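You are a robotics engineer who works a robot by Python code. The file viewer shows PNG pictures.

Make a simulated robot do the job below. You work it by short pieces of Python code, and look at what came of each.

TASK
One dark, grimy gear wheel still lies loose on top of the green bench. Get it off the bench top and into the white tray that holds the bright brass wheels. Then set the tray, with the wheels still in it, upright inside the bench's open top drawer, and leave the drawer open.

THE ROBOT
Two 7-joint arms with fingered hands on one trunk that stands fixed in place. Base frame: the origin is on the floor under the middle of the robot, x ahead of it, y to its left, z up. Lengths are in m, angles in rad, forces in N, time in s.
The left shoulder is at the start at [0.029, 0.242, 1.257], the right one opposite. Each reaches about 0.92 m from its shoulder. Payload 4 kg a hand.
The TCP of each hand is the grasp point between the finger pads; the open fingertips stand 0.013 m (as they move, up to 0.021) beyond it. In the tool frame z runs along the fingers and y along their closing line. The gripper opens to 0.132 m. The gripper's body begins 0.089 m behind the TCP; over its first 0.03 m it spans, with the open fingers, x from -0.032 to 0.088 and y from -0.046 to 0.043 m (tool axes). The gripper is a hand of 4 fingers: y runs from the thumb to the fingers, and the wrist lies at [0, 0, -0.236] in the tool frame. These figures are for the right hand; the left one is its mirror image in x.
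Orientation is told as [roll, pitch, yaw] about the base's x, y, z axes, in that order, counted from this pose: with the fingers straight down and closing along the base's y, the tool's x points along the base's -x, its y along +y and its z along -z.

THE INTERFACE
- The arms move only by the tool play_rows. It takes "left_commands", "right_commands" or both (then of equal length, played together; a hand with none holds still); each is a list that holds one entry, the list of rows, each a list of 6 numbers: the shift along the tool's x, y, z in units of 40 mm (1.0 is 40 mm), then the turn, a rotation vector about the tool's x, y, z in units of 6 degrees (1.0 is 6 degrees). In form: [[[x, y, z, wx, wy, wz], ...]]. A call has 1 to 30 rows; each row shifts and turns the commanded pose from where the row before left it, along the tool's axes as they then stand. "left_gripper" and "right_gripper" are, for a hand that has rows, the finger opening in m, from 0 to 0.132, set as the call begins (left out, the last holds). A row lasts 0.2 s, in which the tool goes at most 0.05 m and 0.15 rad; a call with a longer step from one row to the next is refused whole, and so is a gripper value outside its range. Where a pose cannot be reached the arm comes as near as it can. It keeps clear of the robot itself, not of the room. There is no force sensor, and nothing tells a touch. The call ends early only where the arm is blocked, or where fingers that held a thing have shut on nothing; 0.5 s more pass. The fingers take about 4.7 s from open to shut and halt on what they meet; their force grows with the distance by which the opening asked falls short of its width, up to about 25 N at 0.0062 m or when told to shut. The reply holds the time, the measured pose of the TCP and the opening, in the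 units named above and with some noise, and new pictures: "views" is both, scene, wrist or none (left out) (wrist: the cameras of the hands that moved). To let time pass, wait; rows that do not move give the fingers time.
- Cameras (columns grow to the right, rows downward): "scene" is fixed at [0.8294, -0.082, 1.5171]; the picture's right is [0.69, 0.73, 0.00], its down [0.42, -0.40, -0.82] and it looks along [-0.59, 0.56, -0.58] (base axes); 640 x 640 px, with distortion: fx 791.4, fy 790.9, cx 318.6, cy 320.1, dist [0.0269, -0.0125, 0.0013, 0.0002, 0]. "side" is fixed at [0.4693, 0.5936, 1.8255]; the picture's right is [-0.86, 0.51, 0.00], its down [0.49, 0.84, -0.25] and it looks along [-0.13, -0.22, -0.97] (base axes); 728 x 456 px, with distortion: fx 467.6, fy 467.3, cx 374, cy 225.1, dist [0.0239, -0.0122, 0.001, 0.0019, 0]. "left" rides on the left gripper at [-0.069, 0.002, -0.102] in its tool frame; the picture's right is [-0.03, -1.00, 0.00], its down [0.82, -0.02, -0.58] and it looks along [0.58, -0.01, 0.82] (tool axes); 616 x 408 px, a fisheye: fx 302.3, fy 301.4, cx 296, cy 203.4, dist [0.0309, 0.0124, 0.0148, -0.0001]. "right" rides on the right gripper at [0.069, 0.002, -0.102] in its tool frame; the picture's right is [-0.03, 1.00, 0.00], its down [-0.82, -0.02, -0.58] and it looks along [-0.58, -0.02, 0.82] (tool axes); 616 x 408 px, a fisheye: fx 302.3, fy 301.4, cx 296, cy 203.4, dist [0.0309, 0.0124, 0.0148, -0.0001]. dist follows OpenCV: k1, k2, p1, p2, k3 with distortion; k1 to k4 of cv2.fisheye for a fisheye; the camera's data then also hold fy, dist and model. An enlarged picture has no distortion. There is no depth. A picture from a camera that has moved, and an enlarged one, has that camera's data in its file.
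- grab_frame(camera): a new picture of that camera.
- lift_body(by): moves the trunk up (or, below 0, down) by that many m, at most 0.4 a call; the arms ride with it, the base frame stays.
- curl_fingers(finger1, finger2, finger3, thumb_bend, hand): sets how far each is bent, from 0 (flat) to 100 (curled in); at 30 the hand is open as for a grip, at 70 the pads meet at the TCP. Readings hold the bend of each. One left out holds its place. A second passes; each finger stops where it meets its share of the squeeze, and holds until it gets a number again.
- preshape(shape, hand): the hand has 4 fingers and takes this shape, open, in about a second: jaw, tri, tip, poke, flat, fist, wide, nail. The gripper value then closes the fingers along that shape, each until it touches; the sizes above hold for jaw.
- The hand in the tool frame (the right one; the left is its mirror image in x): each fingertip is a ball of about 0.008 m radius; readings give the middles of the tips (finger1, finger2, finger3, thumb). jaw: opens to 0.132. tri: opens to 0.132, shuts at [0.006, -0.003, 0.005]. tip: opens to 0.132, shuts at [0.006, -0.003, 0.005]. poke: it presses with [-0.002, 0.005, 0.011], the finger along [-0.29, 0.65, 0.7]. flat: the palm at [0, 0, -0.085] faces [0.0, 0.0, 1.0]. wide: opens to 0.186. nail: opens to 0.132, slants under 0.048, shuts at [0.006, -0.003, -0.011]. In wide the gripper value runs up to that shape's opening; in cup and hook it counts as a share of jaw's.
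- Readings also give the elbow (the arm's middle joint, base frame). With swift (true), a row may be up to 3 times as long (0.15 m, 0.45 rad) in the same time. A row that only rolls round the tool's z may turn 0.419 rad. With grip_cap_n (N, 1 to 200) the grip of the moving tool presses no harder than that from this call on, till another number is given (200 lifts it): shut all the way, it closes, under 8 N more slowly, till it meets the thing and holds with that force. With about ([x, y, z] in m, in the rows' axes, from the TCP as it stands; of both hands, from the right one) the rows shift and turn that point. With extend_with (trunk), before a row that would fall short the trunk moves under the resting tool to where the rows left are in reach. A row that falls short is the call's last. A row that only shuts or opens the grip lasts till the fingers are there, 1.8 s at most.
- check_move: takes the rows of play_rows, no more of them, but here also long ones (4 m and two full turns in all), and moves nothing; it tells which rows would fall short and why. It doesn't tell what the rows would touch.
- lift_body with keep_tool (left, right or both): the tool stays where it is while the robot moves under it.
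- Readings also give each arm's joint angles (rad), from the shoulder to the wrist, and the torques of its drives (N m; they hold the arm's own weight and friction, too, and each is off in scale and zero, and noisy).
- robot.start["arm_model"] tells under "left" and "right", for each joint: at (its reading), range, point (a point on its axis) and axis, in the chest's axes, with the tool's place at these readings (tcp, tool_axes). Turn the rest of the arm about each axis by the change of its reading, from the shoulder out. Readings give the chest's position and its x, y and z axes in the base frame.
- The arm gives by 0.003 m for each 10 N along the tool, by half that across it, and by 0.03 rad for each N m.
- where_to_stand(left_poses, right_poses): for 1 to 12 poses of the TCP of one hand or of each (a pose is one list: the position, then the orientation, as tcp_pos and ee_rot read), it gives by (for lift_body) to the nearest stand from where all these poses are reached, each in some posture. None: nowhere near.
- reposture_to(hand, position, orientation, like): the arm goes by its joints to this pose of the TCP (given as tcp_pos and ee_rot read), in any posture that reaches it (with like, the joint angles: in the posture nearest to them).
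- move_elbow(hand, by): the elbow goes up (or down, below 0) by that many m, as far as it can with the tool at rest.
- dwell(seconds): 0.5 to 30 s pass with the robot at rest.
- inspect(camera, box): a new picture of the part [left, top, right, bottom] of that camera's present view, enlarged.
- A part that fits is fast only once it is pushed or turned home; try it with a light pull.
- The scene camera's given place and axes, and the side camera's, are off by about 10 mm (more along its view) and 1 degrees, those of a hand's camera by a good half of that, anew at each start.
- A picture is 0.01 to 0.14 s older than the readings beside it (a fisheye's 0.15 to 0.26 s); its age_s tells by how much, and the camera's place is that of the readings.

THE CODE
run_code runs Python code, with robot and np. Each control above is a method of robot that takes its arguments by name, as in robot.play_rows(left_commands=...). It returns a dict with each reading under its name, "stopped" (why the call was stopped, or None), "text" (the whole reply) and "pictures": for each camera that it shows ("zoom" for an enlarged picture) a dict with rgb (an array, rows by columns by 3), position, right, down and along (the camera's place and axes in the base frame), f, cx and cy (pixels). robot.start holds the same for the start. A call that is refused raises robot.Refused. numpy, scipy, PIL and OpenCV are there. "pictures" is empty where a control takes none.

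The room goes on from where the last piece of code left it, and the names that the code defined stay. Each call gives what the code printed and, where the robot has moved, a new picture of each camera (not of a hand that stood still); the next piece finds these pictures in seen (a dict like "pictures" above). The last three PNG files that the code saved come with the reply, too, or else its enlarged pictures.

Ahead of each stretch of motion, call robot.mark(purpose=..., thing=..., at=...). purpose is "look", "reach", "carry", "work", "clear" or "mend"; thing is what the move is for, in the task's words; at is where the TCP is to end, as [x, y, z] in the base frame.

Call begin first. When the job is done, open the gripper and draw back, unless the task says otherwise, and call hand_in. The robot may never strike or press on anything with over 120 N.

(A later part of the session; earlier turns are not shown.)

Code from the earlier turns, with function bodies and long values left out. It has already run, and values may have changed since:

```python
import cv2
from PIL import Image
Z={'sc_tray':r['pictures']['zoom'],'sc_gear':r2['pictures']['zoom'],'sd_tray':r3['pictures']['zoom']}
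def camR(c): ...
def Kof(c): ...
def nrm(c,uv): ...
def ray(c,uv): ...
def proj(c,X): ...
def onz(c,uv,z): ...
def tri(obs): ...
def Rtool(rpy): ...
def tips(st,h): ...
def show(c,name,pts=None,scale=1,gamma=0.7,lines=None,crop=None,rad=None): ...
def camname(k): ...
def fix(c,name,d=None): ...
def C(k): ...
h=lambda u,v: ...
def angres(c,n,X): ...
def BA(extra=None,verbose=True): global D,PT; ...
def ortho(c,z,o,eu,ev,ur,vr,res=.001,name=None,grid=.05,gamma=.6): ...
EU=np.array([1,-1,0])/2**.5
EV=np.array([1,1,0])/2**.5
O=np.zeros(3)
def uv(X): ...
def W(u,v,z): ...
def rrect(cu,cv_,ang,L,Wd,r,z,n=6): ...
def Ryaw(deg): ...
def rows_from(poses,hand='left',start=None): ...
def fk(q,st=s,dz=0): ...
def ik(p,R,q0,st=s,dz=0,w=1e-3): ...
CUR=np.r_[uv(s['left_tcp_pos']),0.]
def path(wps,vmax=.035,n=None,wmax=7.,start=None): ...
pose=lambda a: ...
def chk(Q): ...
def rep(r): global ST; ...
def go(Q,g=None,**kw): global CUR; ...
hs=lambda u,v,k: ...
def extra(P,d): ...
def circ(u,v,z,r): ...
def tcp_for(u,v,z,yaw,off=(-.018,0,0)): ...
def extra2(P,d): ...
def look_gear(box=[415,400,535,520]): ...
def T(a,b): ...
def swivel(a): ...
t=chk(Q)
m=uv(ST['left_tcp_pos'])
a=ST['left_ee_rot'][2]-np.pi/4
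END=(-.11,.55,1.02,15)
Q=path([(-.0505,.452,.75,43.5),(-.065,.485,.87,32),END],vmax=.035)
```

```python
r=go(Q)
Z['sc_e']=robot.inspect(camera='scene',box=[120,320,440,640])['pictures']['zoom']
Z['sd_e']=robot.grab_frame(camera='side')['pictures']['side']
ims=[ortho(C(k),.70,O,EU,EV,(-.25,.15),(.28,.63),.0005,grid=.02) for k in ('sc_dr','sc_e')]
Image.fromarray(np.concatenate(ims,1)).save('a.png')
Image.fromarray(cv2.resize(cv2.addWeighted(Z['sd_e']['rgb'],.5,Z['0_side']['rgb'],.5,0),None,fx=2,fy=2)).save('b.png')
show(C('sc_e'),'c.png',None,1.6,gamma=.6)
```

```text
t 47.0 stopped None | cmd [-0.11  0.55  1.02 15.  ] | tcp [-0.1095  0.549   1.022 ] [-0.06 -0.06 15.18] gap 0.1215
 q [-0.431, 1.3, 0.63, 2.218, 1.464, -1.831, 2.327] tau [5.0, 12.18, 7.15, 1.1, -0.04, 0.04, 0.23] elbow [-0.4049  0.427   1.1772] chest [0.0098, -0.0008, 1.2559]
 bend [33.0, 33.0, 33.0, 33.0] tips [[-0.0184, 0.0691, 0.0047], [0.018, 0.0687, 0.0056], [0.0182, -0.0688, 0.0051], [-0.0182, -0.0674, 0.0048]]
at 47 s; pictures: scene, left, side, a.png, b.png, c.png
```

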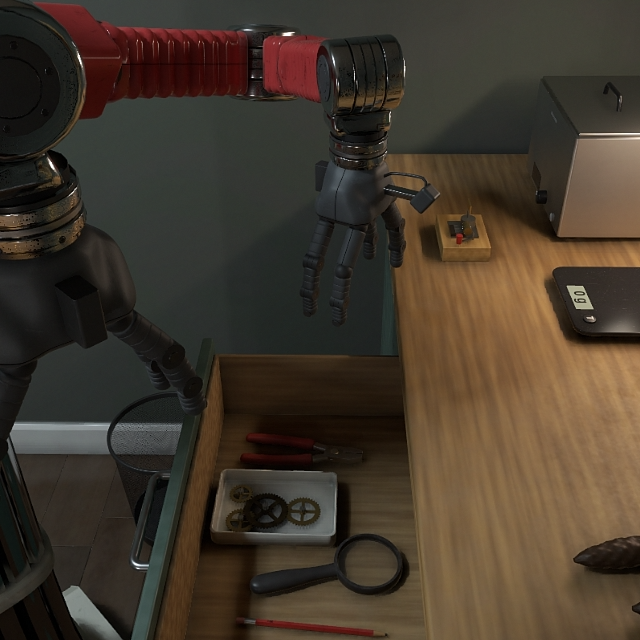

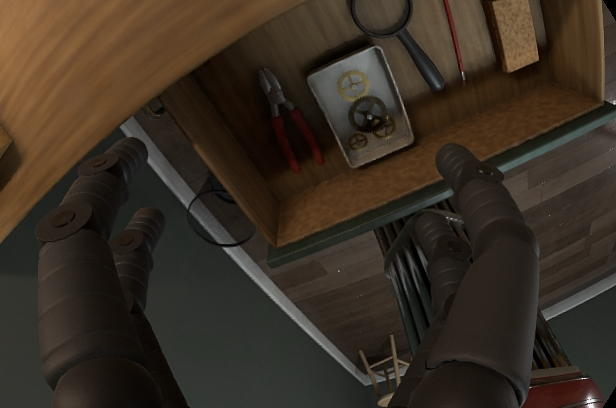

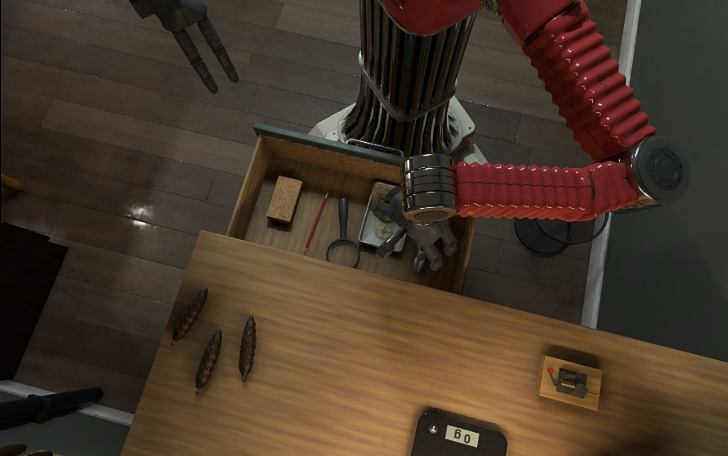

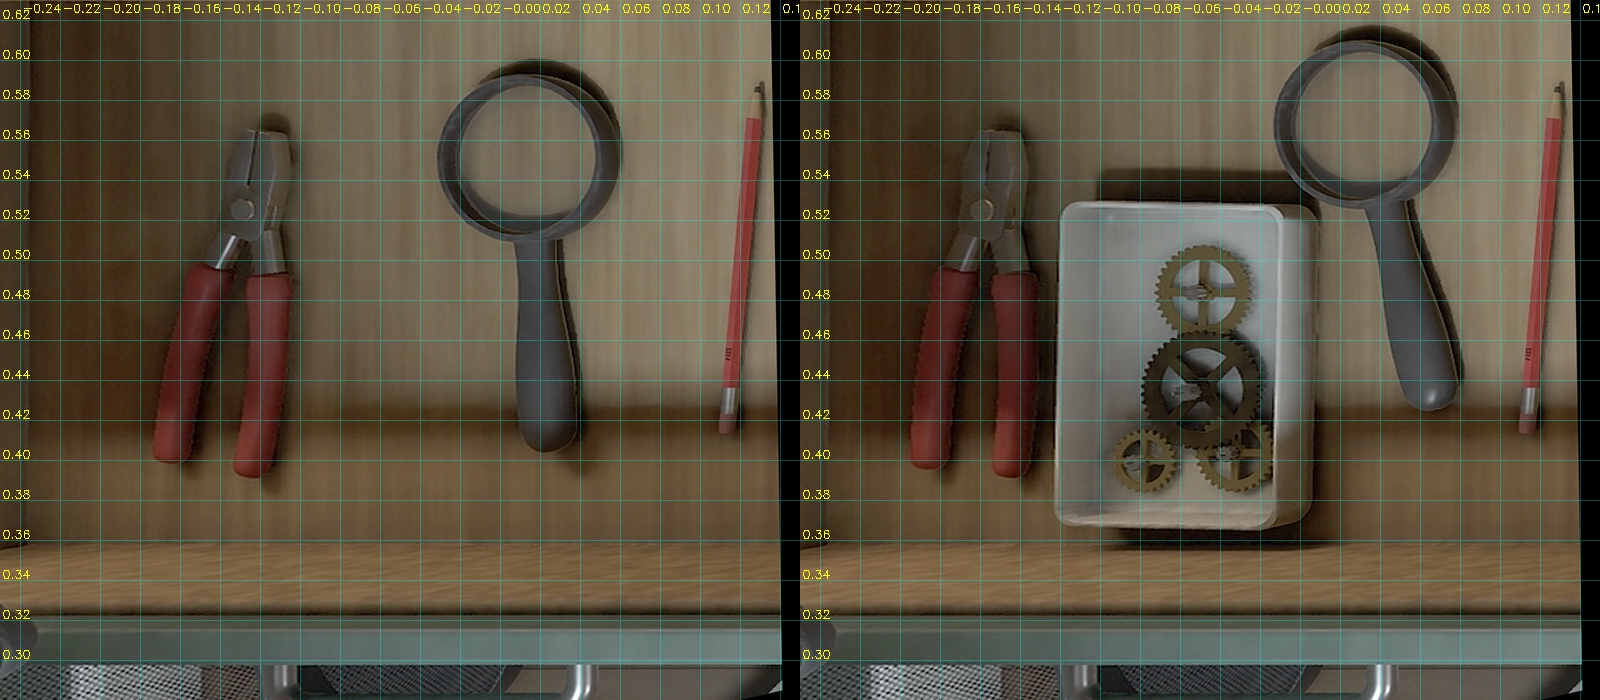

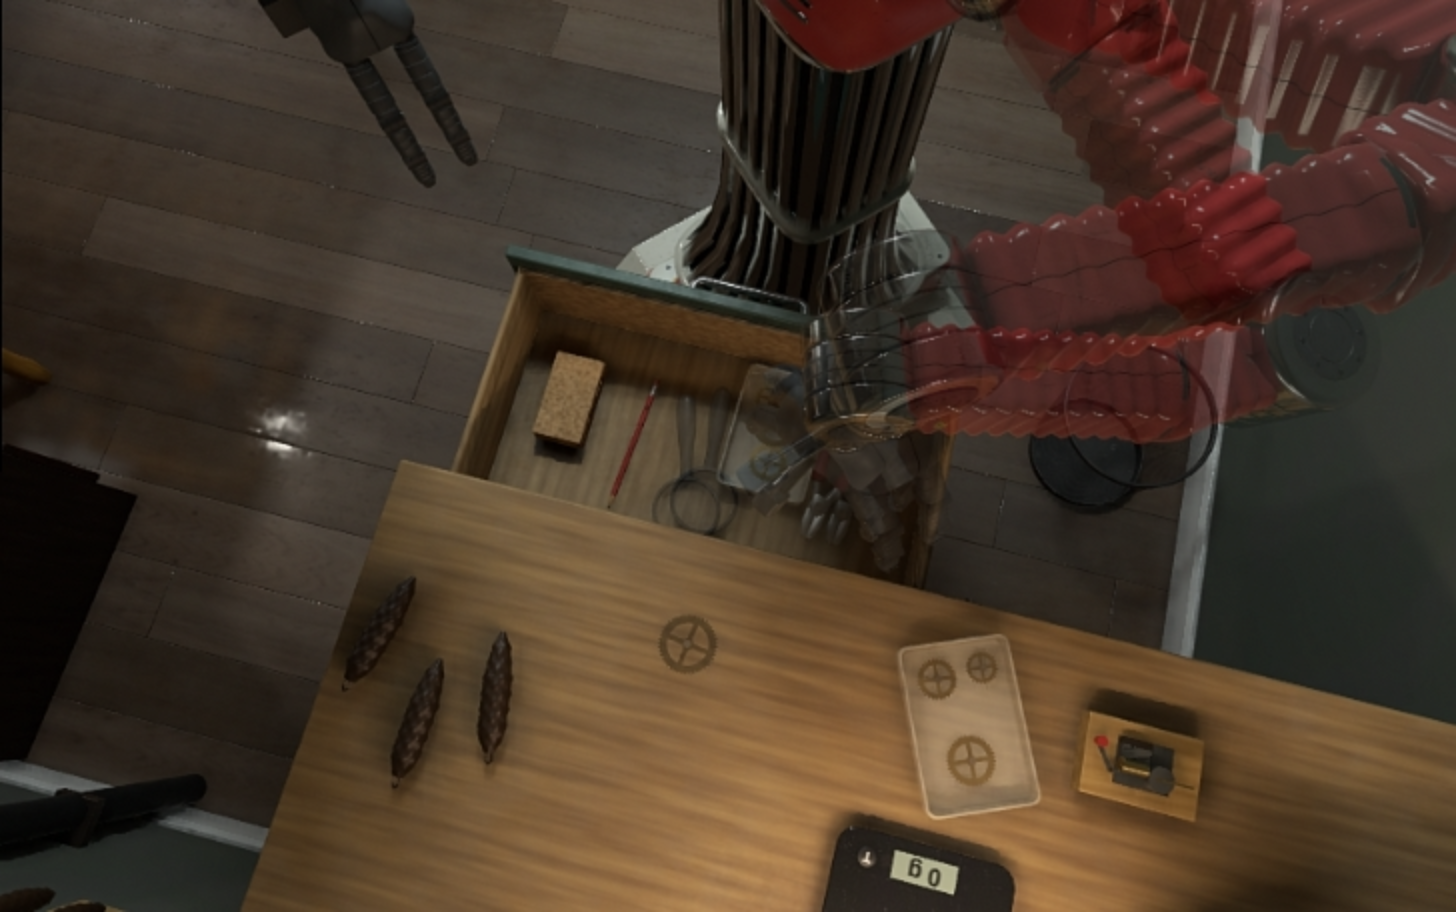

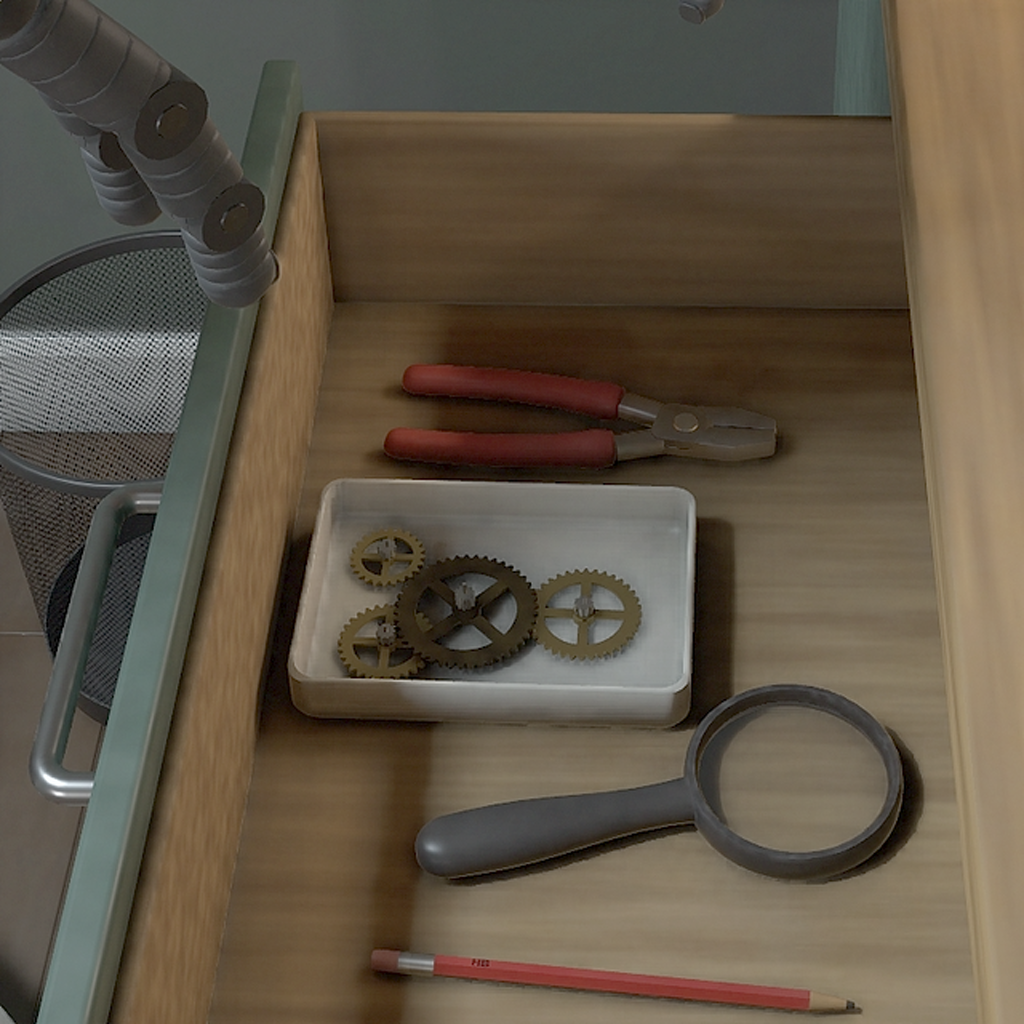

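Request:
hand_in()

```text
Handed in.
```

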